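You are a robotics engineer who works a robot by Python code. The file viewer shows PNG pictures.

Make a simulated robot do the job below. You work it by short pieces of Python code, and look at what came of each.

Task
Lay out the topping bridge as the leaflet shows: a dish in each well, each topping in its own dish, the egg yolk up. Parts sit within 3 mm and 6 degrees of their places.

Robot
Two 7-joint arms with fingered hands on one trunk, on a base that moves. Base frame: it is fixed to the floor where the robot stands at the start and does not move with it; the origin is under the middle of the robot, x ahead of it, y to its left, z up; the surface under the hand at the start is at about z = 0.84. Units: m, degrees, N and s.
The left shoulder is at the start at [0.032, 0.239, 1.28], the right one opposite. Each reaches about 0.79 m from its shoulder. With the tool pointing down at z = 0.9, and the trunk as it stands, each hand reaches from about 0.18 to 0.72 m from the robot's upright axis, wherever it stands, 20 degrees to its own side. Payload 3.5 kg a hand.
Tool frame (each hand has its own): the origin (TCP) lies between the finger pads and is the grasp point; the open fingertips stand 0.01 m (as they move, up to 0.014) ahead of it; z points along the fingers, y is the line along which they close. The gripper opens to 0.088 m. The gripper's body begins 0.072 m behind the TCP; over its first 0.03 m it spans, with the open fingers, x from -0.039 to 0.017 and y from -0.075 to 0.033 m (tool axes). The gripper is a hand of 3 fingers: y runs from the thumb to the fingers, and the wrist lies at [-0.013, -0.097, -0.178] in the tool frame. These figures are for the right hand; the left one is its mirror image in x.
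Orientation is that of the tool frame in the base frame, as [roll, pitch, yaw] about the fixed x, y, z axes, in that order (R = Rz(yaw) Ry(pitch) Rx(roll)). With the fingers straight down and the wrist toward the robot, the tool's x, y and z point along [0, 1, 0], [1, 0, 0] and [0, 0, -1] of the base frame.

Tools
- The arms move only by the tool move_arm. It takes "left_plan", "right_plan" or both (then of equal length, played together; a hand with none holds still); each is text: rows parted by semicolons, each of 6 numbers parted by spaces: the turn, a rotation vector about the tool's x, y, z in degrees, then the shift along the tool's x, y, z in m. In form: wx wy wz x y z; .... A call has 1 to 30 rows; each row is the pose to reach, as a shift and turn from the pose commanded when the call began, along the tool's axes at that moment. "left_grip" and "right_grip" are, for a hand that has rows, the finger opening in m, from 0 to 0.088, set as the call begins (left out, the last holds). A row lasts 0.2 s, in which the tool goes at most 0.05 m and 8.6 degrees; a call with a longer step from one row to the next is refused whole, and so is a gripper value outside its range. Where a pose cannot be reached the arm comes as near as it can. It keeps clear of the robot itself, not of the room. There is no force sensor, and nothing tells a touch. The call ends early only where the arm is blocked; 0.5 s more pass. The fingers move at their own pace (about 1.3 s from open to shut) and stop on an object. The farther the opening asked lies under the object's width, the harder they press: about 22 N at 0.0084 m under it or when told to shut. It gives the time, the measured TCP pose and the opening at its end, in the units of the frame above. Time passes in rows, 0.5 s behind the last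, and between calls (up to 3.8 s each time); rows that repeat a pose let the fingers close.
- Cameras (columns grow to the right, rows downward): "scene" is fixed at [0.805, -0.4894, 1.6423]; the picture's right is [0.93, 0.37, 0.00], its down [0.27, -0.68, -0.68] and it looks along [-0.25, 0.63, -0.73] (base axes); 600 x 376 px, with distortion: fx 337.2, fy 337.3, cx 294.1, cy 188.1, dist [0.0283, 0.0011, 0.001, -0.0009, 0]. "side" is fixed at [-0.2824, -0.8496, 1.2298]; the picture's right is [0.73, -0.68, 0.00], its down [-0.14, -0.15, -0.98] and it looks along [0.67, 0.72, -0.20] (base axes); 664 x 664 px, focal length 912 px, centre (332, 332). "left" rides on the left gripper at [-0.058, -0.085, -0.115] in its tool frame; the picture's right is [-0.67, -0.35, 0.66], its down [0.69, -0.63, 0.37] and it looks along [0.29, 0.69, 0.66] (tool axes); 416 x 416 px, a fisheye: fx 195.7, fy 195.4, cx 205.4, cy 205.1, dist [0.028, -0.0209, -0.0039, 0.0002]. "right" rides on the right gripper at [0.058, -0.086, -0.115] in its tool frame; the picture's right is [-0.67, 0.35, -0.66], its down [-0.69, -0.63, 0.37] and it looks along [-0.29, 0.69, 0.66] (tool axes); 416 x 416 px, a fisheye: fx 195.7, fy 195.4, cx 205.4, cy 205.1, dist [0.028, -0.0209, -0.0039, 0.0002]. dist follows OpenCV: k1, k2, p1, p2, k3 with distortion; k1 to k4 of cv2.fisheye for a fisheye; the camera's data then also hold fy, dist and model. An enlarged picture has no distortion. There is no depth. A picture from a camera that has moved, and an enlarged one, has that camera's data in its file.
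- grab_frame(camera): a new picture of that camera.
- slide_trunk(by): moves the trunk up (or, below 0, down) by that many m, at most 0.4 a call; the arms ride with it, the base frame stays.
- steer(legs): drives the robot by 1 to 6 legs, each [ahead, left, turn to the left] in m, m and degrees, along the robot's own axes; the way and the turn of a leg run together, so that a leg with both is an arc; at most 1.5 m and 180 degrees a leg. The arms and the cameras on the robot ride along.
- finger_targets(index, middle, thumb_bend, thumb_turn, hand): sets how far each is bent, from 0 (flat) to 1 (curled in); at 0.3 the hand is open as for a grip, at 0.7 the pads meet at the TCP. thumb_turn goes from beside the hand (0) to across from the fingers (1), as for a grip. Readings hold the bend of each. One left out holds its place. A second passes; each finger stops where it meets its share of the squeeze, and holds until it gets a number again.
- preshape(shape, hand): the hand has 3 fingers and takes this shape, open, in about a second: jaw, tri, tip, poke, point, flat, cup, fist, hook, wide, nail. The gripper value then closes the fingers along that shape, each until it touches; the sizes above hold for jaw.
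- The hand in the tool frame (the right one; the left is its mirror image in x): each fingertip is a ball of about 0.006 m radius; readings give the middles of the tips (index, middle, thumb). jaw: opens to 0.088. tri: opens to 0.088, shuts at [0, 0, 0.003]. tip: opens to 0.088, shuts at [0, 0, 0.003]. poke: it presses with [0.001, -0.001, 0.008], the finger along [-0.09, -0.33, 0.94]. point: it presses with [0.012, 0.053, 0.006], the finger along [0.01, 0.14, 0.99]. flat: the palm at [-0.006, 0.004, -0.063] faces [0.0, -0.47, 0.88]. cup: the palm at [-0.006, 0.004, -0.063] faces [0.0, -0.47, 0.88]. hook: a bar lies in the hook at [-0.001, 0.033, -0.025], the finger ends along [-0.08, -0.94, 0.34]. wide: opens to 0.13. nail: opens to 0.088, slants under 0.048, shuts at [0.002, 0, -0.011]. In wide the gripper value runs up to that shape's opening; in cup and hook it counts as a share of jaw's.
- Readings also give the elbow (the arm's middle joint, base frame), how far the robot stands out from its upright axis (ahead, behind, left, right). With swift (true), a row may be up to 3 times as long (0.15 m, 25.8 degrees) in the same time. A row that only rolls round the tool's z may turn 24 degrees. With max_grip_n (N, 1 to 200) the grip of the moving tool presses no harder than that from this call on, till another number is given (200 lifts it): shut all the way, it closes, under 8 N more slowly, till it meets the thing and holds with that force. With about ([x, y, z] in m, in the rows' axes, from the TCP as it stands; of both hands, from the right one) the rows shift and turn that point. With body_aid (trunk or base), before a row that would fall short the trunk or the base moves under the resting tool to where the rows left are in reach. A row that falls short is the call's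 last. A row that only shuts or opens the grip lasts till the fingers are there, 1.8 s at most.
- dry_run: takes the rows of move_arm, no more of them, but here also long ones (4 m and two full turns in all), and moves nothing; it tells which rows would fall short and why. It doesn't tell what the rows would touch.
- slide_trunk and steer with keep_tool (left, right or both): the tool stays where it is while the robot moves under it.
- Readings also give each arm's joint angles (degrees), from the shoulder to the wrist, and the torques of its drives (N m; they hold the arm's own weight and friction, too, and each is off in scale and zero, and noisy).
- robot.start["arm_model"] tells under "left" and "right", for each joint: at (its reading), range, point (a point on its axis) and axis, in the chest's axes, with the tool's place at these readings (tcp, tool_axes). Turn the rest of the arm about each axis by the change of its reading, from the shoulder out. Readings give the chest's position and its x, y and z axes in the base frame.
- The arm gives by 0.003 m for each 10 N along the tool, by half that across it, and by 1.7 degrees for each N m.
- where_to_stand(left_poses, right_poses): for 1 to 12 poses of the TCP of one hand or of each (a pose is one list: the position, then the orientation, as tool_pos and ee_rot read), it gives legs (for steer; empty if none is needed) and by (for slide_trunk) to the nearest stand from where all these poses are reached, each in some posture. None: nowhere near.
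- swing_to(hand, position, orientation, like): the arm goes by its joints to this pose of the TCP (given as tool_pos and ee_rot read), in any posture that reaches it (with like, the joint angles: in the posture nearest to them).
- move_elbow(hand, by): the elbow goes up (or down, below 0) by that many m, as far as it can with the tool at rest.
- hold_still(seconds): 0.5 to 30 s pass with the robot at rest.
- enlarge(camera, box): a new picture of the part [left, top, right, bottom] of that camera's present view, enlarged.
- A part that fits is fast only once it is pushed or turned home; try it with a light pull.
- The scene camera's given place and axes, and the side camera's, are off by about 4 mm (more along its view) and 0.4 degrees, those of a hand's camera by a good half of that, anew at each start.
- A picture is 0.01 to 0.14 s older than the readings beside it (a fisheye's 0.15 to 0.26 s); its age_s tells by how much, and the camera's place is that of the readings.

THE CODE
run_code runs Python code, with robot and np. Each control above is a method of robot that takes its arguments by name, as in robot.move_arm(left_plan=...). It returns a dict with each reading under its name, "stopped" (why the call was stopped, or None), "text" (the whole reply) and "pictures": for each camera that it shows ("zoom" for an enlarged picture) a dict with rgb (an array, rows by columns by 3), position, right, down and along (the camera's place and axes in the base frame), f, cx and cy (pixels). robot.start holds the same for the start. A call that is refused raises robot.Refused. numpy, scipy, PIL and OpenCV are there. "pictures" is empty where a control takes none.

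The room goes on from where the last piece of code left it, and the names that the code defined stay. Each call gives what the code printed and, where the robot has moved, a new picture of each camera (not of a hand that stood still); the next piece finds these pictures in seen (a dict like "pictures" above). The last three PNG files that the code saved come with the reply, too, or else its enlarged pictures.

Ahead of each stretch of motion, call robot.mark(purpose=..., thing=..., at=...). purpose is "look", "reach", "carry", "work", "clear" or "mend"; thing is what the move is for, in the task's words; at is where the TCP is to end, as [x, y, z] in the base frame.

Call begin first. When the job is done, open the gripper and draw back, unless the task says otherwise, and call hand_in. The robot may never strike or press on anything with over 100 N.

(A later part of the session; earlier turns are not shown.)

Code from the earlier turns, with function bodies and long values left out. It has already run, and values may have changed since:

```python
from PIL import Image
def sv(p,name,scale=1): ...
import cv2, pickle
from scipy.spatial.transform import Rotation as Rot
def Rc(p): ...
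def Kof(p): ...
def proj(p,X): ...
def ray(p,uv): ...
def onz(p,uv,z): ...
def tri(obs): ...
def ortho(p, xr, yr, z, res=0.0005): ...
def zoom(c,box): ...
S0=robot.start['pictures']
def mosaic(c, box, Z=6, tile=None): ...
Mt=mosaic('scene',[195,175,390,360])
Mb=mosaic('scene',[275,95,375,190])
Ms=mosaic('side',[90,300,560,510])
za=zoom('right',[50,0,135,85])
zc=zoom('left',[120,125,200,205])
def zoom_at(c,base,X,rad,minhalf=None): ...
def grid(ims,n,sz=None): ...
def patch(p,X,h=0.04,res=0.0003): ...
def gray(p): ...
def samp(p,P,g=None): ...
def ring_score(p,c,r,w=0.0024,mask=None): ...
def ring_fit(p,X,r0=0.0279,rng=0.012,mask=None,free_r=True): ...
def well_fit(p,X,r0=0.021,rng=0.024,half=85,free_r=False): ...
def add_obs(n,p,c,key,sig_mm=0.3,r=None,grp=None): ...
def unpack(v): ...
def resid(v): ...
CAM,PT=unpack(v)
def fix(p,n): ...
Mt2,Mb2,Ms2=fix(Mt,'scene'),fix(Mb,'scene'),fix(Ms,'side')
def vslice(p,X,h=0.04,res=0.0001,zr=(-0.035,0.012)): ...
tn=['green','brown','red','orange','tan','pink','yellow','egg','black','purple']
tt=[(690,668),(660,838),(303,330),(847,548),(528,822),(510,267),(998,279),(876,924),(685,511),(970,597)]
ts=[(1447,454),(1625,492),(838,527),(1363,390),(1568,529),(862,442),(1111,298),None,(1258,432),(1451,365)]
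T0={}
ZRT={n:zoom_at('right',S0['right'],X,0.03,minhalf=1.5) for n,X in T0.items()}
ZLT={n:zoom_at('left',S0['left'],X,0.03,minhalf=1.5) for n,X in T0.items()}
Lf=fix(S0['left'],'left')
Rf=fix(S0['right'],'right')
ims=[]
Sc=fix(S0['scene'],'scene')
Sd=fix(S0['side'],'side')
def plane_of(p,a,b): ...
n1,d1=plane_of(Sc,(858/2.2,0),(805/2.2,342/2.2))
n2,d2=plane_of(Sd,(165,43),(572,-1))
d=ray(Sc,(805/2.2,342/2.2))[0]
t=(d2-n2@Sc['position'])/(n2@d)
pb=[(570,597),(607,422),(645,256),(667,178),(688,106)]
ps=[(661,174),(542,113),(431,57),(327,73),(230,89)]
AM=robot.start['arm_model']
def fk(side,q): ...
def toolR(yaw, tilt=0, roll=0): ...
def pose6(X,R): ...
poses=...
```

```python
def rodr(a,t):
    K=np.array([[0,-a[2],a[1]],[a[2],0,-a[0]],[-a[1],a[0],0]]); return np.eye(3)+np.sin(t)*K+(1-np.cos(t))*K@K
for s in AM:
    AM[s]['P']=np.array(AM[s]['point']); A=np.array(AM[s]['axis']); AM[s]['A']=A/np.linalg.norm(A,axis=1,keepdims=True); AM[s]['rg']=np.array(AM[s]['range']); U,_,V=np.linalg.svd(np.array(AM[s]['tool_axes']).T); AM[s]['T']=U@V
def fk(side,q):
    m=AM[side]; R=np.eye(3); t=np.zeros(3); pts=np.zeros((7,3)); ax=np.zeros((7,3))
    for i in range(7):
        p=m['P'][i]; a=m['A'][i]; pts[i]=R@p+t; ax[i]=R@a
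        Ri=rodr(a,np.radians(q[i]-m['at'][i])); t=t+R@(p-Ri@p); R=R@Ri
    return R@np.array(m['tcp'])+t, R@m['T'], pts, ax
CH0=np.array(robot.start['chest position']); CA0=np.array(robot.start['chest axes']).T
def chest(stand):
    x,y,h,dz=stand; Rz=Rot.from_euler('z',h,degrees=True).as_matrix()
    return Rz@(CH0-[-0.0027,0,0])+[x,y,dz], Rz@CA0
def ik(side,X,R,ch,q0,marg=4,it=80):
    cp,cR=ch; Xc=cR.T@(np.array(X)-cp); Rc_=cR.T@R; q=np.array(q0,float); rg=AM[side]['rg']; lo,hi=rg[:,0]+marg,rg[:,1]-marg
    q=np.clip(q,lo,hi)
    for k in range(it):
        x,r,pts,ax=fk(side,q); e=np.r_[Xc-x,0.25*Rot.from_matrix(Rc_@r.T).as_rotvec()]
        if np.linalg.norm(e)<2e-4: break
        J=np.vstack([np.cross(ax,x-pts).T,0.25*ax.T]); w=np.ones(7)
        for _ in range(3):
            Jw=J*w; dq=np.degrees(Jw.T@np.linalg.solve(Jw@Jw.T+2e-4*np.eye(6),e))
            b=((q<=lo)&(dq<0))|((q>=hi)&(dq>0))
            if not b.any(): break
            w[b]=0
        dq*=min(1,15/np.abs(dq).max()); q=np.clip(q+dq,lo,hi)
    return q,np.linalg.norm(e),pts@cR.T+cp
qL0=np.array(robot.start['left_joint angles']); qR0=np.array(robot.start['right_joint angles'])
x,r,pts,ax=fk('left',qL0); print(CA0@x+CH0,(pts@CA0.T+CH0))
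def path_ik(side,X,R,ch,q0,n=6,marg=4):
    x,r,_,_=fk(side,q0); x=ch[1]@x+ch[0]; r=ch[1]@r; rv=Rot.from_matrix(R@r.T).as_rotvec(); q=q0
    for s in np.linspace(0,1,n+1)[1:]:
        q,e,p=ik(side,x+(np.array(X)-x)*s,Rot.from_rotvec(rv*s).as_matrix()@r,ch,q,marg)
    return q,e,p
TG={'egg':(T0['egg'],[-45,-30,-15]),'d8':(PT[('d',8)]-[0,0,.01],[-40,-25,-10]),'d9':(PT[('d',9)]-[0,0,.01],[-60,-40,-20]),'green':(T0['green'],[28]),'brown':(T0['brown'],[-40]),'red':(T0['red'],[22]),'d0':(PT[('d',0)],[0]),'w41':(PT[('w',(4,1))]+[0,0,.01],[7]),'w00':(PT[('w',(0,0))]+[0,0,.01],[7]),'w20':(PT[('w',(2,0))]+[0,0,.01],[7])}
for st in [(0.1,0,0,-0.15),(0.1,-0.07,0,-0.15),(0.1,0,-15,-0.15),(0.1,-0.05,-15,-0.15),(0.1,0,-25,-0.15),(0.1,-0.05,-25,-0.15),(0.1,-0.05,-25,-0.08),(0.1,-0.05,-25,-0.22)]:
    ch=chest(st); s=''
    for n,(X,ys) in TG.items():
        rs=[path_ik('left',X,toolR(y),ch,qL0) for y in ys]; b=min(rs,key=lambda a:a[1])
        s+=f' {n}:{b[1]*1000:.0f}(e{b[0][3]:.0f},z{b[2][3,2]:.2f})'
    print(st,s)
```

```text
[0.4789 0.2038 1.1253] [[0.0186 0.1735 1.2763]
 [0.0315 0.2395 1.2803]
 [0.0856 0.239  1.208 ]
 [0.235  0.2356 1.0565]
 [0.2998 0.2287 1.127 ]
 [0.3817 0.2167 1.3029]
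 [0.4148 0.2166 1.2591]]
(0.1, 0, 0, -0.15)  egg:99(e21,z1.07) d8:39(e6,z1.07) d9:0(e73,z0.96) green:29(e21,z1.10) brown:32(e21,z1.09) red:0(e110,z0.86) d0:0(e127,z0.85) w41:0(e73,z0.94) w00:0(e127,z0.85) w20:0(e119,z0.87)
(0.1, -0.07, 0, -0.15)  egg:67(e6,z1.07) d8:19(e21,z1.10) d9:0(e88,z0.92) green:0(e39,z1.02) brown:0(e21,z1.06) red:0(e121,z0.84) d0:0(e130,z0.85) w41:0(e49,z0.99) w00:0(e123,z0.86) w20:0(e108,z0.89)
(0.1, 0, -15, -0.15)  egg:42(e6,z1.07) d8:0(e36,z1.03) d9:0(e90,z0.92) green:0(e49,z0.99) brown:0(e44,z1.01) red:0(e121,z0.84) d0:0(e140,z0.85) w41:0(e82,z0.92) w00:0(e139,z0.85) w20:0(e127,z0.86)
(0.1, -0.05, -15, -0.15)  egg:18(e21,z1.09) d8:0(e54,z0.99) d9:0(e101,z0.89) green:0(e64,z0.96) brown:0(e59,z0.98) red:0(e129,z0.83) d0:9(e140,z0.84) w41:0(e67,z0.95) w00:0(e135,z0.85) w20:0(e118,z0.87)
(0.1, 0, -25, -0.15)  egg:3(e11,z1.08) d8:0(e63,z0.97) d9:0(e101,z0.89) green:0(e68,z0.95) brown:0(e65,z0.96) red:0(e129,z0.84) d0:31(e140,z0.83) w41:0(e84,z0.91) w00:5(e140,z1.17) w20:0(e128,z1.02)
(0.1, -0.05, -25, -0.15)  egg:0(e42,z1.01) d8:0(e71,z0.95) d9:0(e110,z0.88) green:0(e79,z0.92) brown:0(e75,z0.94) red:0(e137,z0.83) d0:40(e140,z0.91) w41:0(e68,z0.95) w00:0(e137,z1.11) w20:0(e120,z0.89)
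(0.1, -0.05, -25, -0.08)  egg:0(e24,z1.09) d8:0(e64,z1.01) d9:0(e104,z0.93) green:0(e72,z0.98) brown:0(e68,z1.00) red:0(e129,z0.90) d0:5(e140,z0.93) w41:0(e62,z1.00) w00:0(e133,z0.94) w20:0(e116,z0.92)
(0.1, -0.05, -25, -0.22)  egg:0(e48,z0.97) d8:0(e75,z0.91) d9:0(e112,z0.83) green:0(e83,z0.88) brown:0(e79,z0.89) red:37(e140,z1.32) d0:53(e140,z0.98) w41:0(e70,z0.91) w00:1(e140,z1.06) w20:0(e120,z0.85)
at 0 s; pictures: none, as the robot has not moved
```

```python
a=zoom('side',[440,160,550,290]); b=zoom('scene',[245,55,315,125]); c=zoom('side',[330,480,664,664]); d=zoom('right',[80,320,220,416]); e=zoom('scene',[180,290,330,376])
Image.fromarray(np.hstack([a['rgb'],cv2.resize(b['rgb'],(1058,664))])).save('a.png')
o=[]
for z in (0.70,0.78):
    for p in (Rf,Sd):
        im=ortho(p,(-0.1,0.7),(-0.7,0.1),z,0.0016).copy()
        for x in np.arange(-0.1,0.7,0.1): v_=int((0.7-x)/0.0016); im[v_:v_+1,::4]=(255,255,0) if abs(x)>1e-6 else (255,0,0)
        for y in np.arange(-0.7,0.1,0.1): u=int((0.1-y)/0.0016); im[::4,u:u+1]=(255,255,0) if abs(y)>1e-6 else (255,0,0)
        o.append(im)
Image.fromarray(grid(o,2)).save('b.png')
Image.fromarray(np.hstack([c['rgb'],cv2.resize(e['rgb'],(1058,664))])).save('c.png')
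```

```text
at 0 s; pictures: a.png, b.png, c.png
```

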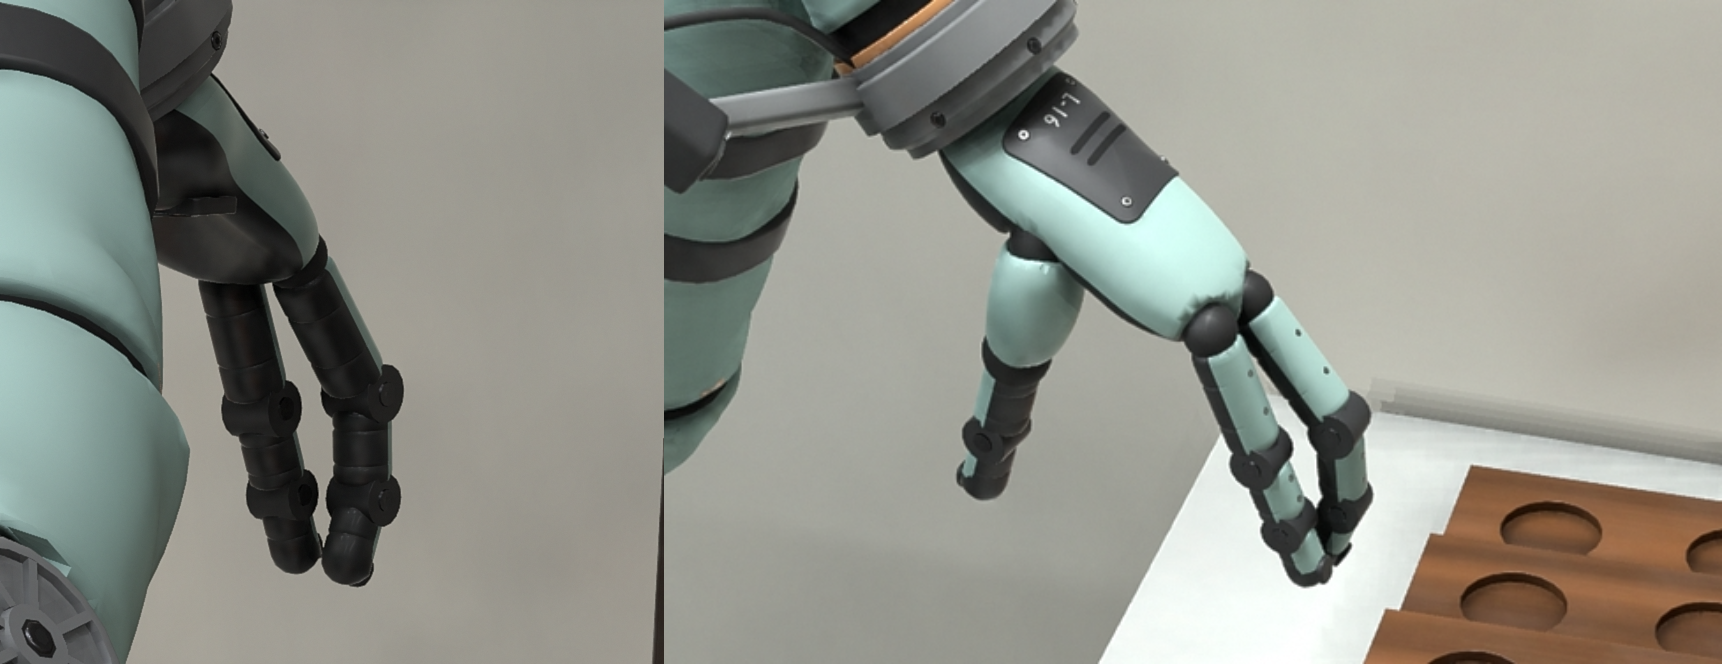

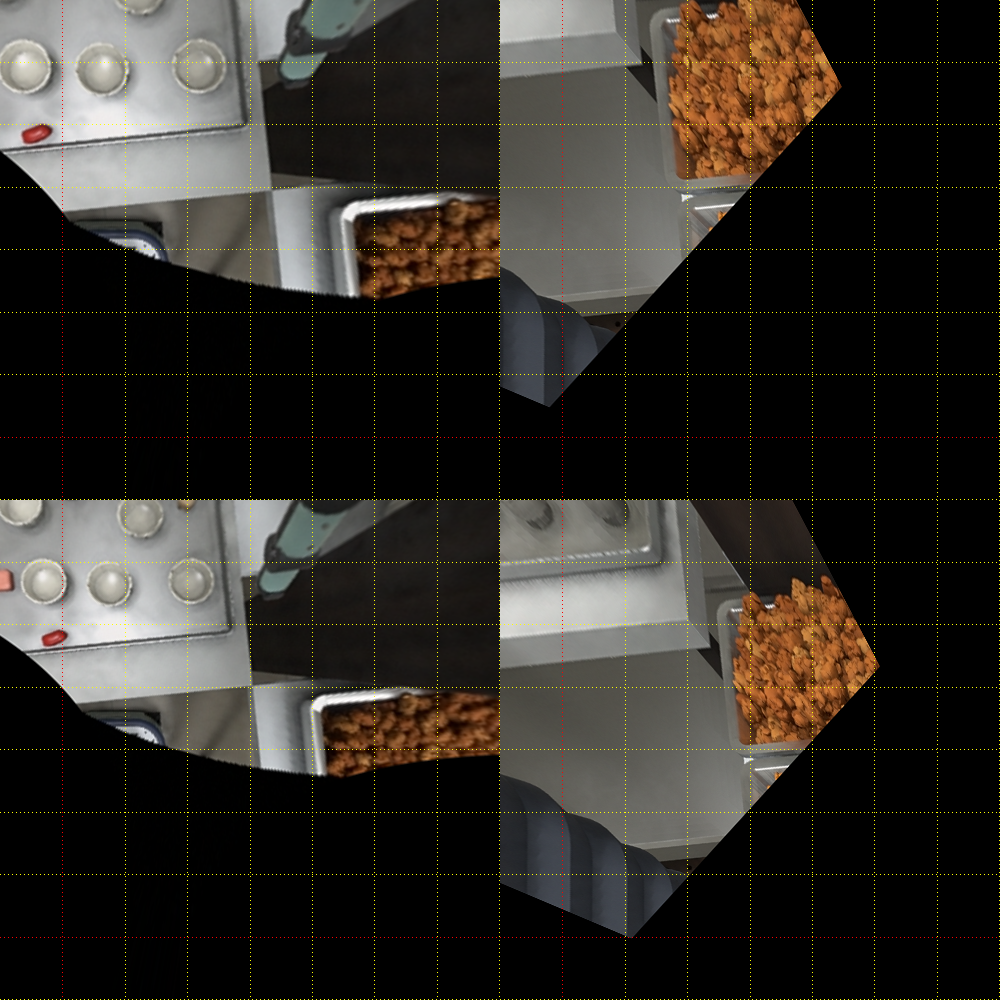

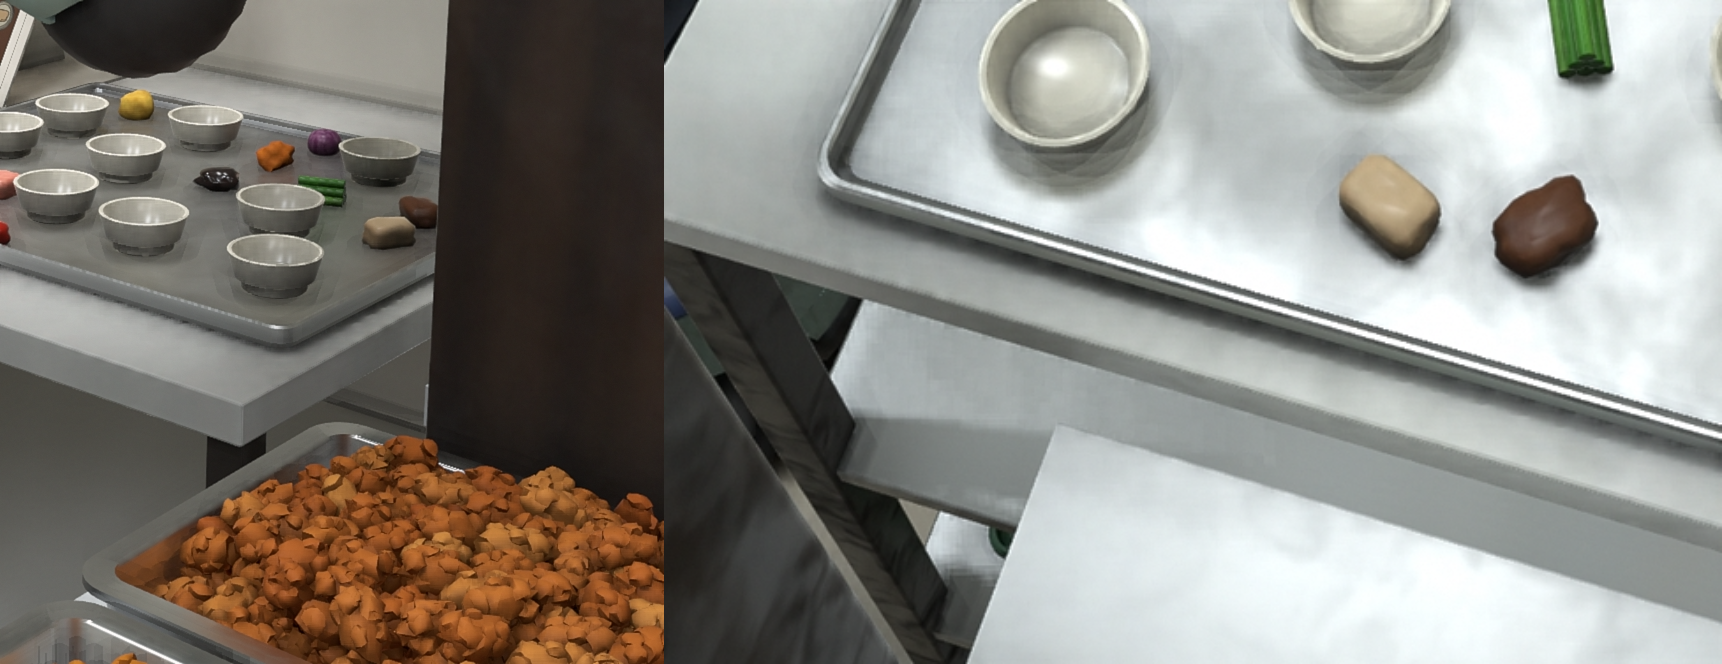

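```python
def swivel_scan(side,X,R,ch,seeds):
    out=[]
    for q0 in seeds:
        q,e,p=ik(side,X,R,ch,q0,marg=5,it=60)
        if e<1e-3: out.append((q,p[3]))
    return out
seeds=[qL0,np.array([43,29,-15,107,70,-127,78.]),np.array([50,60,-50,100,70,-90,78.]),np.array([70,10,-30,50,70,-90,78.]),np.array([20,50,-20,125,70,-130,78.]),np.array([60,80,-70,120,70,-70,70.])]
TG={'egg':(T0['egg']+[0,0,.005],-32),'d8':(PT[('d',8)],-28),'green':(T0['green']+[0,0,.008],28),'brown':(T0['brown']+[0,0,.008],-40),'tan':(T0['tan']+[0,0,.008],-107),'tan2':(T0['tan']+[0,0,.008],73),'orange':(T0['orange']+[0,0,.008],-85),'orange2':(T0['orange']+[0,0,.008],95),'red':(T0['red']+[0,0,.008],22),'d0':(PT[('d',0)],-20),'w41':(PT[('w',(4,1))]+[0,0,.02],52),'t41':(PT[('w',(4,1))]+[0,0,.02],7),'w00':(PT[('w',(0,0))]+[0,0,.02],-28),'w10':(PT[('w',(1,0))]+[0,0,.02],-28),'w11':(PT[('w',(1,1))]+[0,0,.02],-38),'w20':(PT[('w',(2,0))]+[0,0,.02],35),'w00up':(PT[('w',(0,0))]+[0,0,.1],-28)}
for st in [(0.08,0,-20,-0.07),(0.08,0,-30,-0.07),(0.075,0,-37,-0.05)]:
    ch=chest(st); print(st)
    for n,(X,y) in TG.items():
        o=swivel_scan('left',X,toolR(y),ch,seeds)
        if o:
            o.sort(key=lambda a:a[1][2]); print('  ',n,len(o),'low',o[0][0].round().astype(int),o[0][1].round(2),'high',o[-1][0].round().astype(int),o[-1][1].round(2))
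        else: print('  ',n,'none')
```

```text
(0.08, 0, -20, -0.07)
   egg none
   d8 6 low [ 65  10 -19  26  40 -56  23] [0.45 0.1  1.1 ] high [ 72  18 -67  27  77 -46  32] [0.47 0.11 1.12]
   green 6 low [ 59  -1 -20  40  17 -99 109] [0.41 0.07 1.06] high [ 72  12 -72  41  66 -94 127] [0.46 0.09 1.12]
   brown 6 low [ 63   4 -24  32  43 -58  21] [0.43 0.08 1.08] high [ 72  13 -69  33  75 -46  31] [0.46 0.09 1.12]
   tan none
   tan2 none
   orange none
   orange2 none
   red 4 low [   9   -1  -32  116   18 -138  114] [0.23 0.18 0.91] high [  20   15  -43  116   54 -159  150] [0.31 0.22 0.93]
   d0 6 low [  -5   20   -5  131   44 -103   48] [0.21 0.32 0.92] high [ 40  77 -72 133  39 -74 107] [0.4  0.43 1.15]
   w41 6 low [ -3  38  50  85  41 -92  53] [0.25 0.41 0.98] high [ 29 107 -85  86  61 -29 112] [0.31 0.49 1.27]
   t41 6 low [  6  37  70  74  63 -98  -9] [0.28 0.4  0.98] high [ 33 106 -99  74  35  19  79] [0.31 0.49 1.27]
   w00 6 low [  -5   12   37  124   76 -115    9] [0.2  0.3  0.92] high [ 26 107 -71 125  17 -21  90] [0.31 0.48 1.27]
   w10 6 low [   1   13   56  119   90 -132    5] [0.23 0.3  0.92] high [  64  117 -116  119  -12   -3  103] [0.27 0.49 1.31]
   w11 6 low [  13   22   54   99   88 -132   -6] [0.3  0.31 0.94] high [ 24 106 -66  99 159 -18 -62] [0.31 0.48 1.27]
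   w20 6 low [ -16   26   41  126   55 -112   66] [0.17 0.38 0.95] high [  1 122 -55 126  35 -45 145] [0.29 0.46 1.34]
   w00up 6 low [   7   14   46  131   99 -150   35] [0.26 0.29 0.92] high [ 14 122 -52 131  38 -14  76] [0.29 0.47 1.35]
(0.08, 0, -30, -0.07)
   egg none
   d8 6 low [ 47  21 -11  55  39 -72  33] [0.47 0.13 1.03] high [ 64  41 -69  56  69 -51  55] [0.52 0.17 1.13]
   green 6 low [  45    6  -11   62   17 -112  111] [0.42 0.07 1.01] high [  66   31  -71   63   71 -104  140] [0.51 0.12 1.11]
   brown 6 low [ 48  15 -17  58  41 -72  30] [0.45 0.1  1.03] high [ 65  34 -70  59  67 -51  52] [0.51 0.13 1.12]
   tan 6 low [ 60  12  -3  30  80 -91 -49] [0.47 0.06 1.08] high [ 68  24 -62  31 130 -71 -54] [0.5  0.08 1.11]
   tan2 none
   orange 6 low [ 46  25   9  46  78 -95 -39] [0.48 0.16 1.04] high [ 58  48 -62  47 131 -61 -47] [0.52 0.21 1.12]
   orange2 none
   red 4 low [   2    2  -26  123   19 -142  117] [0.24 0.18 0.91] high [   8   13  -32  124   44 -159  143] [0.29 0.21 0.91]
   d0 6 low [ -16   21    4  138   44 -100   49] [0.21 0.33 0.93] high [  7  82 -44 139  37 -76 106] [0.4  0.43 1.15]
   w41 6 low [-15  35  63  87  44 -90  50] [0.25 0.4  0.98] high [ -3 113 -75  88  32 -15 148] [0.37 0.44 1.3 ]
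   t41 6 low [  -2   37   86   74   65 -102  -13] [0.31 0.38 0.98] high [  51  107 -142   73   64   38   53] [0.38 0.44 1.28]
   w00 6 low [ -16   11   48  128   81 -111    7] [0.19 0.3  0.92] high [  4 117 -67 129 -31 -25 146] [0.37 0.43 1.32]
   w10 6 low [ -10   13   67  121   96 -128    4] [0.22 0.3  0.92] high [  81  134 -139  120  -22    2  103] [0.27 0.47 1.3 ]
   w11 6 low [   8   21   70  103   95 -141   -4] [0.32 0.29 0.94] high [ 10 117 -72 103  38  23  46] [0.37 0.44 1.32]
   w20 6 low [ -28   22   53  128   58 -107   63] [0.16 0.38 0.97] high [ 10 128 -82 129  12 -41 167] [0.34 0.42 1.37]
   w00up 6 low [  -5   16   58  135  104 -144   33] [0.25 0.3  0.92] high [ 41 132 -92 136   0 -10 107] [0.3  0.44 1.37]
(0.075, 0, -37, -0.05)
   egg none
   d8 6 low [ 38  25  -4  62  39 -73  34] [0.47 0.13 1.03] high [ 58  51 -70  63  65 -48  61] [0.54 0.17 1.14]
   green 6 low [  38   10   -6   69   17 -113  111] [0.42 0.07 1.  ] high [  60   40  -71   70   71 -104  145] [0.53 0.12 1.13]
   brown 6 low [ 39  20 -12  65  40 -73  31] [0.45 0.1  1.02] high [ 59  44 -71  66  63 -49  59] [0.53 0.14 1.13]
   tan 6 low [ 49  17   1  44  80 -94 -44] [0.47 0.07 1.06] high [ 61  37 -64  45 130 -64 -52] [0.52 0.1  1.12]
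   tan2 none
   orange 6 low [ 37  28  16  53  79 -96 -38] [0.48 0.16 1.04] high [ 50  58 -62  54 134 -55 -49] [0.53 0.22 1.14]
   orange2 none
   red 4 low [  -3    5  -22  125   17 -138  119] [0.25 0.19 0.92] high [   4   21  -32  126   49 -159  154] [0.32 0.23 0.94]
   d0 6 low [-26  24   7 138  40 -90  50] [0.21 0.35 0.97] high [ -1  88 -45 139  26 -71 118] [0.43 0.41 1.19]
   w41 4 low [-24  33  68  84  45 -83  49] [0.25 0.39 1.01] high [-49  50  42  83  57 -63  72] [0.22 0.47 1.12]
   t41 5 low [-13  36  90  69  69 -95 -17] [0.3  0.38 1.01] high [  29  100 -142   68   79   56   46] [0.43 0.41 1.26]
   w00 6 low [-28  12  49 126  79 -96   2] [0.17 0.33 0.97] high [ -2 117 -74 127 -45 -36 166] [0.42 0.4  1.34]
   w10 4 low [ -22   12   68  119   94 -113   -5] [0.19 0.32 0.96] high [-61  44  39 117  91 -49  -7] [0.16 0.47 1.15]
   w11 6 low [   1   21   78  101   94 -135  -10] [0.32 0.28 0.95] high [  75  121 -142   99   31   24   44] [0.38 0.43 1.32]
   w20 6 low [-38  17  57 126  56 -96  60] [0.14 0.37 1.01] high [  43  129 -122  126    4  -41  167] [0.35 0.42 1.37]
   w00up 6 low [ -18   15   63  134   98 -126   22] [0.22 0.31 0.96] high [  49  136 -111  135  -39  -12  141] [0.32 0.42 1.39]
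at 0 s; pictures: none, as the robot has not moved
```

```python
sd2=np.array([60,20,-30,35,50,-55,30.])
for st in [(0.08,0,-30,-0.07),(0.08,0,-30,-0.12),(0.08,0,-30,-0.18),(0.08,0,-40,-0.07),(0.08,0,-40,-0.12),(0.08,0,-50,-0.07),(0.09,-0.01,-35,-0.10)]:
    ch=chest(st); s=''
    for dzz in (0.008,0.05):
      for y in (-50,-35,-20):
        q,e,p=ik('left',T0['egg']+[0,0,dzz],toolR(y),ch,sd2,it=150); s+=f' y{y}: {e*1000:.0f}mm e{q[3]:.0f}'
      s+=' |'
    print(st,s)
for ps in ([pose6(T0['egg']+[0,0,0.01],toolR(-32))],):
    print(robot.where_to_stand(left_poses=ps)['text'])
r=robot.dry_run(left_plan='0 0 0 -0.1 0.1 0.2'); print(r['text'])
```

```text
(0.08, 0, -30, -0.07)  y-50: 32mm e21 y-35: 23mm e6 y-20: 21mm e6 | y-50: 18mm e21 y-35: 6mm e10 y-20: 5mm e11 |
(0.08, 0, -30, -0.12)  y-50: 16mm e21 y-35: 4mm e11 y-20: 3mm e11 | y-50: 5mm e11 y-35: 0mm e23 y-20: 0mm e25 |
(0.08, 0, -30, -0.18)  y-50: 3mm e11 y-35: 0mm e27 y-20: 0mm e29 | y-50: 0mm e18 y-35: 0mm e32 y-20: 0mm e33 |
(0.08, 0, -40, -0.07)  y-50: 0mm e33 y-35: 0mm e41 y-20: 0mm e42 | y-50: 0mm e43 y-35: 0mm e49 y-20: 0mm e49 |
(0.08, 0, -40, -0.12)  y-50: 0mm e44 y-35: 0mm e50 y-20: 0mm e51 | y-50: 0mm e49 y-35: 0mm e54 y-20: 0mm e55 |
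(0.08, 0, -50, -0.07)  y-50: 0mm e56 y-35: 0mm e60 y-20: 0mm e61 | y-50: 0mm e62 y-35: 0mm e66 y-20: 0mm e67 |
(0.09, -0.01, -35, -0.1)  y-50: 0mm e36 y-35: 0mm e43 y-20: 0mm e44 | y-50: 0mm e43 y-35: 0mm e49 y-20: 0mm e50 |
legs: [[0.0, 0.0, -60.0]]
by: -0.3
every row is in reach
left fingertips at the last pose, as now bent (base frame): [[0.63, 0.099, 0.923], [0.631, 0.113, 0.922], [0.531, 0.104, 0.924]]
at 0 s; pictures: scene, side
```

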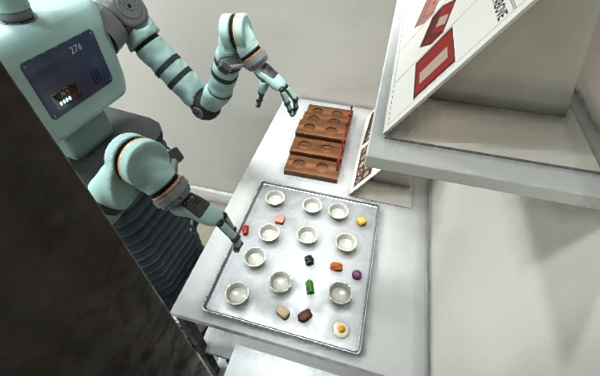

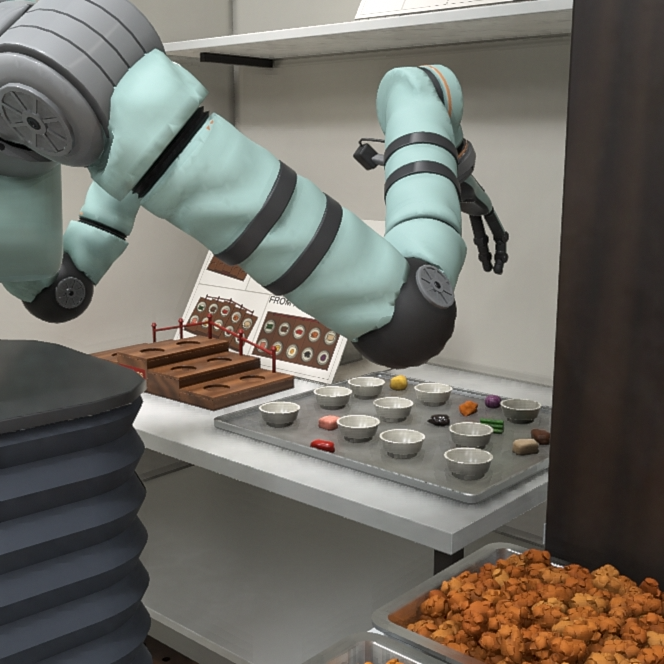

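```python
st=(0.08,0,-45,0.0); ch=chest(st)
TG2=dict(TG); TG2['d0up']=(PT[('d',0)]+[0,0,.07],-30); TG2['redup']=(T0['red']+[0,0,.07],22); TG2['red3']=(T0['red']+[0,0,.008],-68); TG2['t40']=(PT[('w',(4,0))]+[0,0,.02],7);TG2['t21']=(PT[('w',(2,1))]+[0,0,.02],97);TG2['t20up']=(PT[('w',(2,0))]+[0,0,.08],7);TG2['t00']=(PT[('w',(0,0))]+[0,0,.02],7)
for st in [(0.08,0,-45,0.0),(0.08,0,-42,-0.04)]:
  ch=chest(st); print(st)
  for n,(X,y) in TG2.items():
    o=swivel_scan('left',X,toolR(y),ch,seeds)
    if o:
        o.sort(key=lambda a:a[1][2]); print('  ',n,len(o),'low',o[0][0].round().astype(int),o[0][1].round(2),'high',o[-1][0].round().astype(int),o[-1][1].round(2))
    else: print('  ',n,'none')
for q in ([15,8,0,125,70,-110,78],[20,10,-5,125,70,-125,78],[10,10,-5,120,70,-115,78],[15,12,-8,118,70,-120,78]):
    x,r,p,_=fk('right',q); c0=chest((0,0,0,0)); c1=chest((0.08,0,-45,0))
    print(q,'tcp',c0[1]@x+c0[0],Rot.from_matrix(c0[1]@r).as_euler('xyz',degrees=True).round(),'z',(c0[1]@r)[:,2],'world tcp',(c1[1]@x+c1[0]).round(2),'elbow',(c1[1]@p[3]+c1[0]).round(2),'wrist',(c1[1]@p[6]+c1[0]).round(2))
```

```text
(0.08, 0, -45, 0.0)
   egg 6 low [ 47  25  -7  33  35 -49  23] [0.5  0.04 1.11] high [ 57  39 -70  33  74 -35  40] [0.54 0.06 1.16]
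   d8 6 low [ 27  28   1  67  36 -68  34] [0.47 0.13 1.05] high [ 48  59 -71  68  56 -42  71] [0.56 0.17 1.18]
   green 6 low [  28   14   -2   73   14 -109  111] [0.42 0.08 1.03] high [  51   47  -70   74   67 -100  150] [0.55 0.11 1.16]
   brown 6 low [ 28  24  -7  69  37 -67  31] [0.46 0.11 1.04] high [ 51  52 -71  70  53 -43  68] [0.55 0.13 1.17]
   tan 6 low [ 37  21   5  51  80 -91 -46] [0.48 0.07 1.07] high [ 51  46 -65  52 130 -54 -56] [0.55 0.11 1.16]
   tan2 none
   orange 6 low [ 26  30  22  57  80 -92 -42] [0.48 0.15 1.06] high [ 38  65 -60  58 138 -45 -57] [0.55 0.22 1.18]
   orange2 none
   red 6 low [ -12   10  -21  123   12 -127  123] [0.26 0.22 0.98] high [   1   35  -39  124   51 -148  167] [0.39 0.25 1.02]
   d0 6 low [-39  24   7 133  28 -70  50] [0.21 0.36 1.06] high [ 10  90 -76 135   8 -73 143] [0.5  0.35 1.25]
   w41 4 low [-36  29  65  76  47 -66  47] [0.25 0.39 1.08] high [-54  43  40  75  54 -49  68] [0.25 0.44 1.17]
   t41 4 low [-29  33  84  58  80 -75 -27] [0.29 0.39 1.08] high [-51  43  46  57 112 -45 -30] [0.26 0.44 1.16]
   w00 4 low [-47  15  41 119  75 -66  -8] [0.16 0.36 1.08] high [-61  38  25 119  65 -36   7] [0.2  0.44 1.18]
   w10 4 low [-43  11  58 112  91 -80 -20] [0.15 0.35 1.07] high [-61  28  40 111  92 -49 -21] [0.16 0.42 1.16]
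   w11 4 low [ -18   18   75   95   93 -109  -25] [0.28 0.31 1.01] high [-59  51  32  94 115 -41 -40] [0.26 0.46 1.2 ]
   w20 4 low [-57  17  47 120  46 -69  65] [0.13 0.39 1.13] high [-61  22  43 119  45 -66  70] [0.13 0.41 1.15]
   w00up 6 low [-43  13  55 130  86 -88   4] [0.16 0.35 1.07] high [  54  132 -135  130  -61  -29  167] [0.39 0.39 1.42]
   d0up none
   redup 6 low [  -9    7  -19  133   22 -146  126] [0.26 0.2  0.98] high [  -6   16  -23  133   41 -159  146] [0.3  0.22 0.98]
   red3 6 low [-23  19   0 126  53 -78   2] [0.26 0.3  1.01] high [ 21  79 -73 128  11 -44  85] [0.52 0.31 1.2 ]
   t40 4 low [-41  22  77  72  90 -71 -25] [0.2  0.39 1.08] high [-57  29  53  71 106 -48 -29] [0.18 0.43 1.15]
   t21 5 low [ -34   39   41  100   65 -132  152] [0.3 0.4 1.1] high [-57  74  19  99  82 -96 167] [0.36 0.44 1.26]
   t20up 4 low [  -7    9  105  120   82 -129   10] [0.28 0.25 0.99] high [-61  18  59 119  78 -66  22] [0.12 0.4  1.15]
   t00 6 low [-54  25  25 127  33 -62  62] [0.17 0.4  1.12] high [-54 100 -25 127   0 -62 167] [0.45 0.39 1.32]
(0.08, 0, -42, -0.04)
   egg 6 low [ 49  24  -7  38  37 -57  26] [0.5  0.05 1.08] high [ 61  39 -69  39  74 -41  43] [0.54 0.07 1.14]
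   d8 6 low [ 31  28   0  70  39 -75  36] [0.47 0.13 1.02] high [ 53  59 -70  71  61 -47  69] [0.56 0.18 1.16]
   green 6 low [  32   12   -2   75   17 -116  111] [0.42 0.07 1.  ] high [  56   47  -70   77   72 -105  150] [0.55 0.12 1.14]
   brown 6 low [ 32  23  -8  72  40 -75  33] [0.46 0.11 1.01] high [ 55  52 -71  73  59 -49  66] [0.55 0.14 1.14]
   tan 6 low [ 41  20   4  55  81 -97 -40] [0.48 0.07 1.04] high [ 56  47 -65  55 129 -57 -50] [0.55 0.12 1.14]
   tan2 none
   orange 6 low [ 29  30  21  61  80 -99 -35] [0.48 0.16 1.03] high [ 44  66 -62  62 136 -48 -50] [0.55 0.23 1.16]
   orange2 5 low [  60   17   32   19    2 -124  167] [0.5  0.01 1.12] high [  60   17   32   19    2 -124  167] [0.5  0.01 1.12]
   red 6 low [  -8    7  -21  128   17 -138  122] [0.26 0.2  0.94] high [   0   24  -31  128   50 -159  159] [0.34 0.24 0.96]
   d0 6 low [-34  27   8 139  36 -82  54] [0.22 0.37 1.01] high [-29  77 -19 139  24 -72 107] [0.4  0.42 1.17]
   w41 4 low [-29  29  72  83  46 -79  46] [0.25 0.38 1.02] high [-55  46  43  82  57 -57  71] [0.23 0.46 1.14]
   t41 4 low [-21  34  93  67  73 -90 -19] [0.3  0.38 1.02] high [-54  46  48  66 107 -48 -19] [0.24 0.46 1.14]
   w00 6 low [-40  13  48 126  79 -82  -1] [0.16 0.35 1.01] high [  54  119 -137  125  -53  -38  167] [0.43 0.39 1.34]
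   w10 4 low [-34  11  67 118  94 -99 -10] [0.17 0.33 1.  ] high [-61  31  44 116  93 -56 -13] [0.15 0.44 1.13]
   w11 6 low [  -8   20   81  101   96 -128  -14] [0.31 0.29 0.97] high [  62  120 -142   99   50   35   23] [0.42 0.4  1.34]
   w20 4 low [-41  11  62 125  55 -91  55] [0.14 0.35 1.02] high [-61  26  47 125  52 -74  73] [0.13 0.42 1.12]
   w00up 6 low [ -32   14   63  134   94 -108   14] [0.19 0.34 1.  ] high [  44  138 -118  134  -62  -21  167] [0.35 0.39 1.41]
   d0up none
   redup 3 low [  -4    2  -18  136   28 -158  126] [0.26 0.17 0.93] high [  -4    1  -17  136   24 -155  122] [0.25 0.16 0.93]
   red3 6 low [-18  15   3 131  58 -92   6] [0.25 0.28 0.95] high [ 28  82 -73 133  22 -46  80] [0.51 0.32 1.19]
   t40 4 low [-33  22  88  80  85 -88 -17] [0.21 0.38 1.02] high [-58  31  56  79 102 -53 -19] [0.16 0.44 1.12]
   t21 6 low [ -28   39   45  104   72 -148  157] [0.3  0.4  1.04] high [  0 118 -68 105  93 -56 167] [0.45 0.36 1.35]
   t20up 4 low [ -27   13   86  124   88 -116   25] [0.2  0.33 0.99] high [-61  24  62 123  82 -73  28] [0.12 0.42 1.12]
   t00 6 low [-52  28  29 134  41 -72  63] [0.16 0.41 1.08] high [  59  115 -139  134   -4  -60  167] [0.44 0.39 1.33]
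[15, 8, 0, 125, 70, -110, 78] tcp [ 0.4294 -0.1144  1.0534] [-173.  -43.   81.] z [-0.0181  0.6885 -0.725 ] world tcp [ 0.3  -0.38  1.05] elbow [-0.03 -0.28  0.99] wrist [ 0.19 -0.41  1.15]
[20, 10, -5, 125, 70, -125, 78] tcp [ 0.4244 -0.1224  1.0436] [-175.  -25.   90.] z [-0.0767  0.4282 -0.9004] world tcp [ 0.29 -0.39  1.04] elbow [-0.01 -0.3   1.  ] wrist [ 0.21 -0.4   1.16]
[10, 10, -5, 120, 70, -115, 78] tcp [ 0.3952 -0.1225  0.9717] [-160.  -33.   77.] z [-0.2086  0.575  -0.7911] world tcp [ 0.27 -0.37  0.97] elbow [-0.05 -0.27  0.99] wrist [ 0.19 -0.4   1.09]
[15, 12, -8, 118, 70, -120, 78] tcp [ 0.4068 -0.1238  0.9755] [-163.  -26.   83.] z [-0.2341  0.4484 -0.8627] world tcp [ 0.28 -0.38  0.98] elbow [-0.04 -0.29  1.  ] wrist [ 0.21 -0.4   1.1 ]
at 0 s; pictures: none, as the robot has not moved
```

```python
for q in ([25,8,0,130,70,-140,78],[25,8,0,135,70,-135,78],[22,8,0,135,75,-125,78],[28,8,-3,132,72,-150,78]):
    x,r,p,_=fk('right',q); c0=chest((0,0,0,0)); c1=chest((0.08,0,-42,-0.04))
    print(q,'tcp',c0[1]@x+c0[0],Rot.from_matrix(c0[1]@r).as_euler('xyz',degrees=True).round(),'world tcp',(c1[1]@x+c1[0]).round(2),'elbow',(c1[1]@p[3]+c1[0]).round(2),'wrist',(c1[1]@p[6]+c1[0]).round(2))
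# clearance of finger tips for each dish grasp yaw
def tips_xy(X,yaw,w):
    R=toolR(yaw); t=np.array([[-0.005,w/2+0.006,0],[0.009,w/2+0.006,0],[0,-w/2-0.006,0]]); return (np.array(X)+t@R.T)[:,:2]
tr={'green':.019,'brown':.019,'red':.018,'orange':.018,'tan':.018,'pink':.017,'yellow':.015,'egg':.02,'black':.017,'purple':.013}
order=[9,6,7,3,8,4,0,1,5,2]
left=set(range(10))
for i in order:
    left.discard(i); s=''
    for y in range(-60,61,15):
        t=tips_xy(PT[('d',i)],y,0.072)
        c=min([np.linalg.norm(t-PT[('d',j)][:2],axis=1).min()-0.029 for j in left]+[np.linalg.norm(t-T0[n][:2],axis=1).min()-tr[n] for n in T0])-0.007
        s+=f' {y}:{c*1000:.0f}'
    print(i,s)
```

```text
[25, 8, 0, 130, 70, -140, 78] tcp [ 0.4347 -0.1649  1.0872] [177. -15.  90.] world tcp [ 0.29 -0.41  1.05] elbow [ 0.03 -0.32  0.97] wrist [ 0.21 -0.4   1.17]
[25, 8, 0, 135, 70, -135, 78] tcp [ 0.4275 -0.1475  1.1176] [171. -20.  94.] world tcp [ 0.3  -0.4   1.08] elbow [ 0.03 -0.32  0.97] wrist [ 0.2  -0.38  1.19]
[22, 8, 0, 135, 75, -125, 78] tcp [ 0.4125 -0.1133  1.1186] [171. -32.  98.] world tcp [ 0.31 -0.36  1.08] elbow [ 0.02 -0.31  0.97] wrist [ 0.2  -0.38  1.18]
[28, 8, -3, 132, 72, -150, 78] tcp [ 0.4299 -0.1675  1.1018] [175.  -5.  95.] world tcp [ 0.29 -0.41  1.06] elbow [ 0.04 -0.32  0.98] wrist [ 0.21 -0.39  1.19]
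9  -60:35 -45:44 -30:54 -15:44 0:35 15:30 30:29 45:29 60:30
6  -60:17 -45:19 -30:19 -15:19 0:22 15:30 30:26 45:16 60:8
7  -60:5 -45:6 -30:13 -15:11 0:6 15:7 30:7 45:13 60:22
3  -60:14 -45:25 -30:19 -15:10 0:4 15:5 30:12 45:8 60:-0
8  -60:11 -45:17 -30:20 -15:11 0:6 15:8 30:14 45:13 60:11
4  -60:4 -45:7 -30:15 -15:25 0:28 15:29 30:31 45:37 60:33
0  -60:7 -45:7 -30:11 -15:20 0:31 15:37 30:40 45:47 60:43
1  -60:27 -45:16 -30:7 -15:1 0:0 15:1 30:5 45:13 60:23
5  -60:15 -45:25 -30:34 -15:41 0:52 15:47 30:36 45:25 60:15
2  -60:30 -45:19 -30:11 -15:7 0:8 15:9 30:17 45:27 60:37
at 0 s; pictures: none, as the robot has not moved
```

```python
def show(r,side='left'):
    print('t',r['time_s'],'stopped',r['stopped'],'pos',r[side+'_tool_pos'],'rot',r[side+'_ee_rot'],'w',r[side+'_width'],'q',r[side+'_joint angles'],'elbow',r[side+'_elbow'])
robot.mark(purpose='clear',thing='idle right arm, to make room for the work at the tray',at=[0.4275,-0.1475,1.1176])
r=robot.swing_to(hand='right',position=[0.4275,-0.1475,1.1176],orientation=[171,-20,94],like=[25,8,0,135,70,-135,78]); show(r,'right'); print(r['stands out'])
if r['stopped'] is None:
    robot.mark(purpose='reach',thing='first dish',at=[0.597,-0.083,1.123])
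    r=robot.steer(legs=[[0.079,0.013,-32]]); print(r['text'])
```

```text
t 2.0 stopped None pos [0.4273, -0.1479, 1.1178] rot [171.3, -20.1, 93.9] w 0.0872 q [34.6, 52.0, -24.3, 135.4, 71.9, -98.8, 97.9] elbow [0.1878, -0.4501, 1.1348]
[0.546, 0.23, 0.301, 0.526]
time_s: 9.1
left_tool_pos: [0.5924, -0.0703, 1.1234]
left_ee_rot: [-179.9, 0.0, 60.2]
left_width: 0.0878
left_shape: jaw
left_bend: [0.3, 0.3, 0.3, 0.97]
left_fingertips: [[-0.0047, 0.0485, 0.0016], [0.0091, 0.0499, 0.0034], [-0.0002, -0.0506, 0.0014]]
left_joint angles: [40.1, 3.5, 6.8, 117.8, 73.1, -163.2, 77.5]
left_joint torques: [9.79, 2.03, -0.09, 3.22, 0.13, 0.23, -0.06]
left_elbow: [0.3948, 0.0794, 1.0597]
right_tool_pos: [0.3694, -0.346, 1.1168]
right_ee_rot: [171.0, -20.0, 64.4]
right_width: 0.088
right_shape: jaw
right_bend: [0.3, 0.3, 0.3, 0.97]
right_fingertips: [[0.0051, 0.0493, 0.0022], [-0.009, 0.0496, 0.0043], [-0.0008, -0.0503, 0.001]]
right_joint angles: [34.5, 51.9, -24.3, 135.4, 71.6, -98.6, 97.6]
right_joint torques: [8.9, 5.72, 5.15, 0.54, -0.92, -0.18, 0.13]
right_elbow: [0.016, -0.4938, 1.136]
trunk travel left (down, up): [-0.351, 0.104]
robot x, y, heading: [0.0755, -0.0053, -29.6]
stands out: [0.546, 0.252, 0.301, 0.526]
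chest position: [0.0571, 0.0019, 1.2756]
chest axes: [[0.867, -0.4973, -0.0316], [0.4976, 0.8674, 0.0002], [0.0274, -0.0159, 0.9995]]
stopped in leg 1: the robot was blocked (the scanner: something stands in an arm's way); the commanded pose is now the measured one
at 9 s; pictures: scene, right, left, side
```

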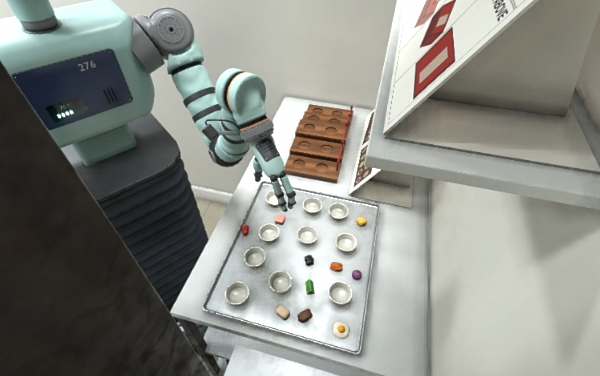

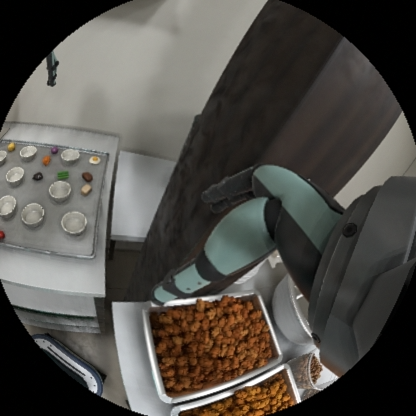

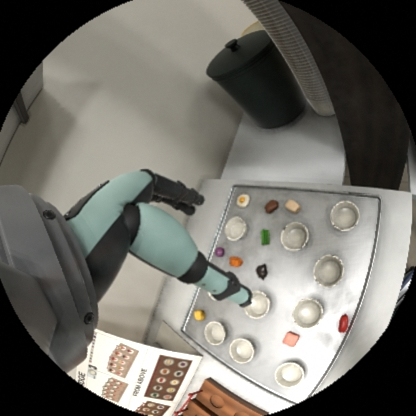

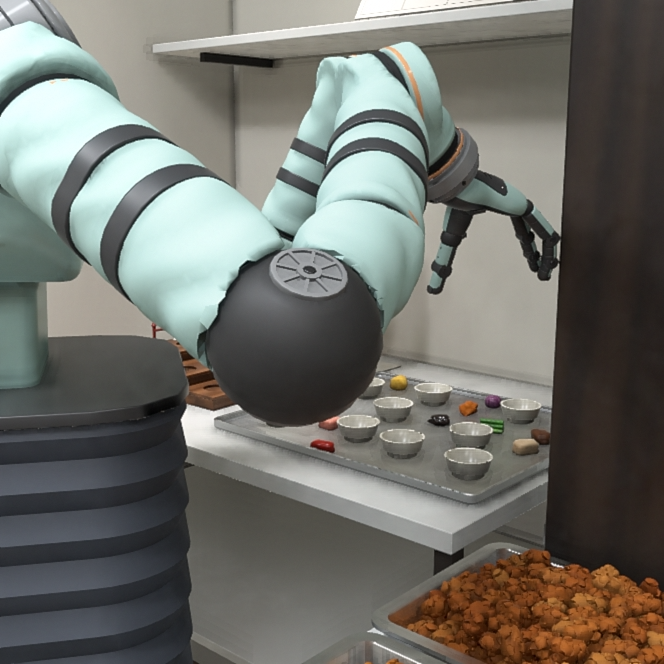

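```python
S1=dict(seen); r1=r
a=zoom('side',[490,190,600,300]); b=zoom('right',[150,130,290,270]); c=zoom('left',[225,0,400,190])
Image.fromarray(np.hstack([a['rgb'],cv2.resize(b['rgb'],(664,664)),cv2.resize(c['rgb'],(664,664))])).save('a.png')
Image.fromarray(np.hstack([cv2.resize(S1['left']['rgb'],(832,832),interpolation=cv2.INTER_CUBIC),cv2.resize(S1['right']['rgb'],(832,832),interpolation=cv2.INTER_CUBIC)])).save('b.png')
Rr=Rot.from_euler('xyz',r['right_ee_rot'],degrees=True).as_matrix(); print(np.array(r['right_tool_pos'])+np.array(r['right_fingertips'])@Rr.T)
def mpose(r,side='left'): return np.array(r[side+'_tool_pos']),Rot.from_euler('xyz',r[side+'_ee_rot'],degrees=True).as_matrix()
for rr,S in ((robot.start,S0),(r1,S1)):
  for s in ('left','right'):
    X,R=mpose(rr,s); print(s,R.T@(S[s]['position']-X),(Rc(S[s])@R).ravel())
X,R=mpose(r1)
def row(X0,R0,X,R): return ' '.join(f'{a:.3f}' for a in np.degrees(Rot.from_matrix(R0.T@R).as_rotvec()))+' '+' '.join(f'{a:.5f}' for a in R0.T@(np.array(X)-X0))
print(robot.dry_run(left_plan=';'.join(row(X,R,*p) for p in [(PT[('d',9)],toolR(-30)),(PT[('d',8)],toolR(-30)),(T0['green']+[0,0,.008],toolR(28)),(T0['brown']+[0,0,.008],toolR(-40)),(T0['purple']+[0,0,.008],toolR(-20))]))['text'])
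```

```text
[[ 0.4149 -0.3646  1.1237]
 [ 0.41   -0.3762  1.117 ]
 [ 0.3257 -0.3225  1.1082]]
left [-0.0601 -0.0846 -0.1142] [-0.6705 -0.3451  0.6567  0.6839 -0.6306  0.3669  0.2875  0.6952  0.6589]
right [ 0.0583 -0.0848 -0.1121] [-0.6708  0.348  -0.6549 -0.6842 -0.6311  0.3655 -0.2861  0.6933  0.6615]
left [-0.0584 -0.0842 -0.1148] [-0.6701 -0.3473  0.656   0.6852 -0.6293  0.3668  0.2854  0.6953  0.6596]
right [ 0.0581 -0.0832 -0.1139] [-0.6703  0.3479 -0.6555 -0.6849 -0.6302  0.3658 -0.2858  0.6941  0.6607]
every row is in reach
left fingertips at the last pose, as now bent (base frame): [[0.847, -0.053, 0.859], [0.852, -0.041, 0.858], [0.755, -0.015, 0.86]]
at 9 s; pictures: scene, side, a.png, b.png
```

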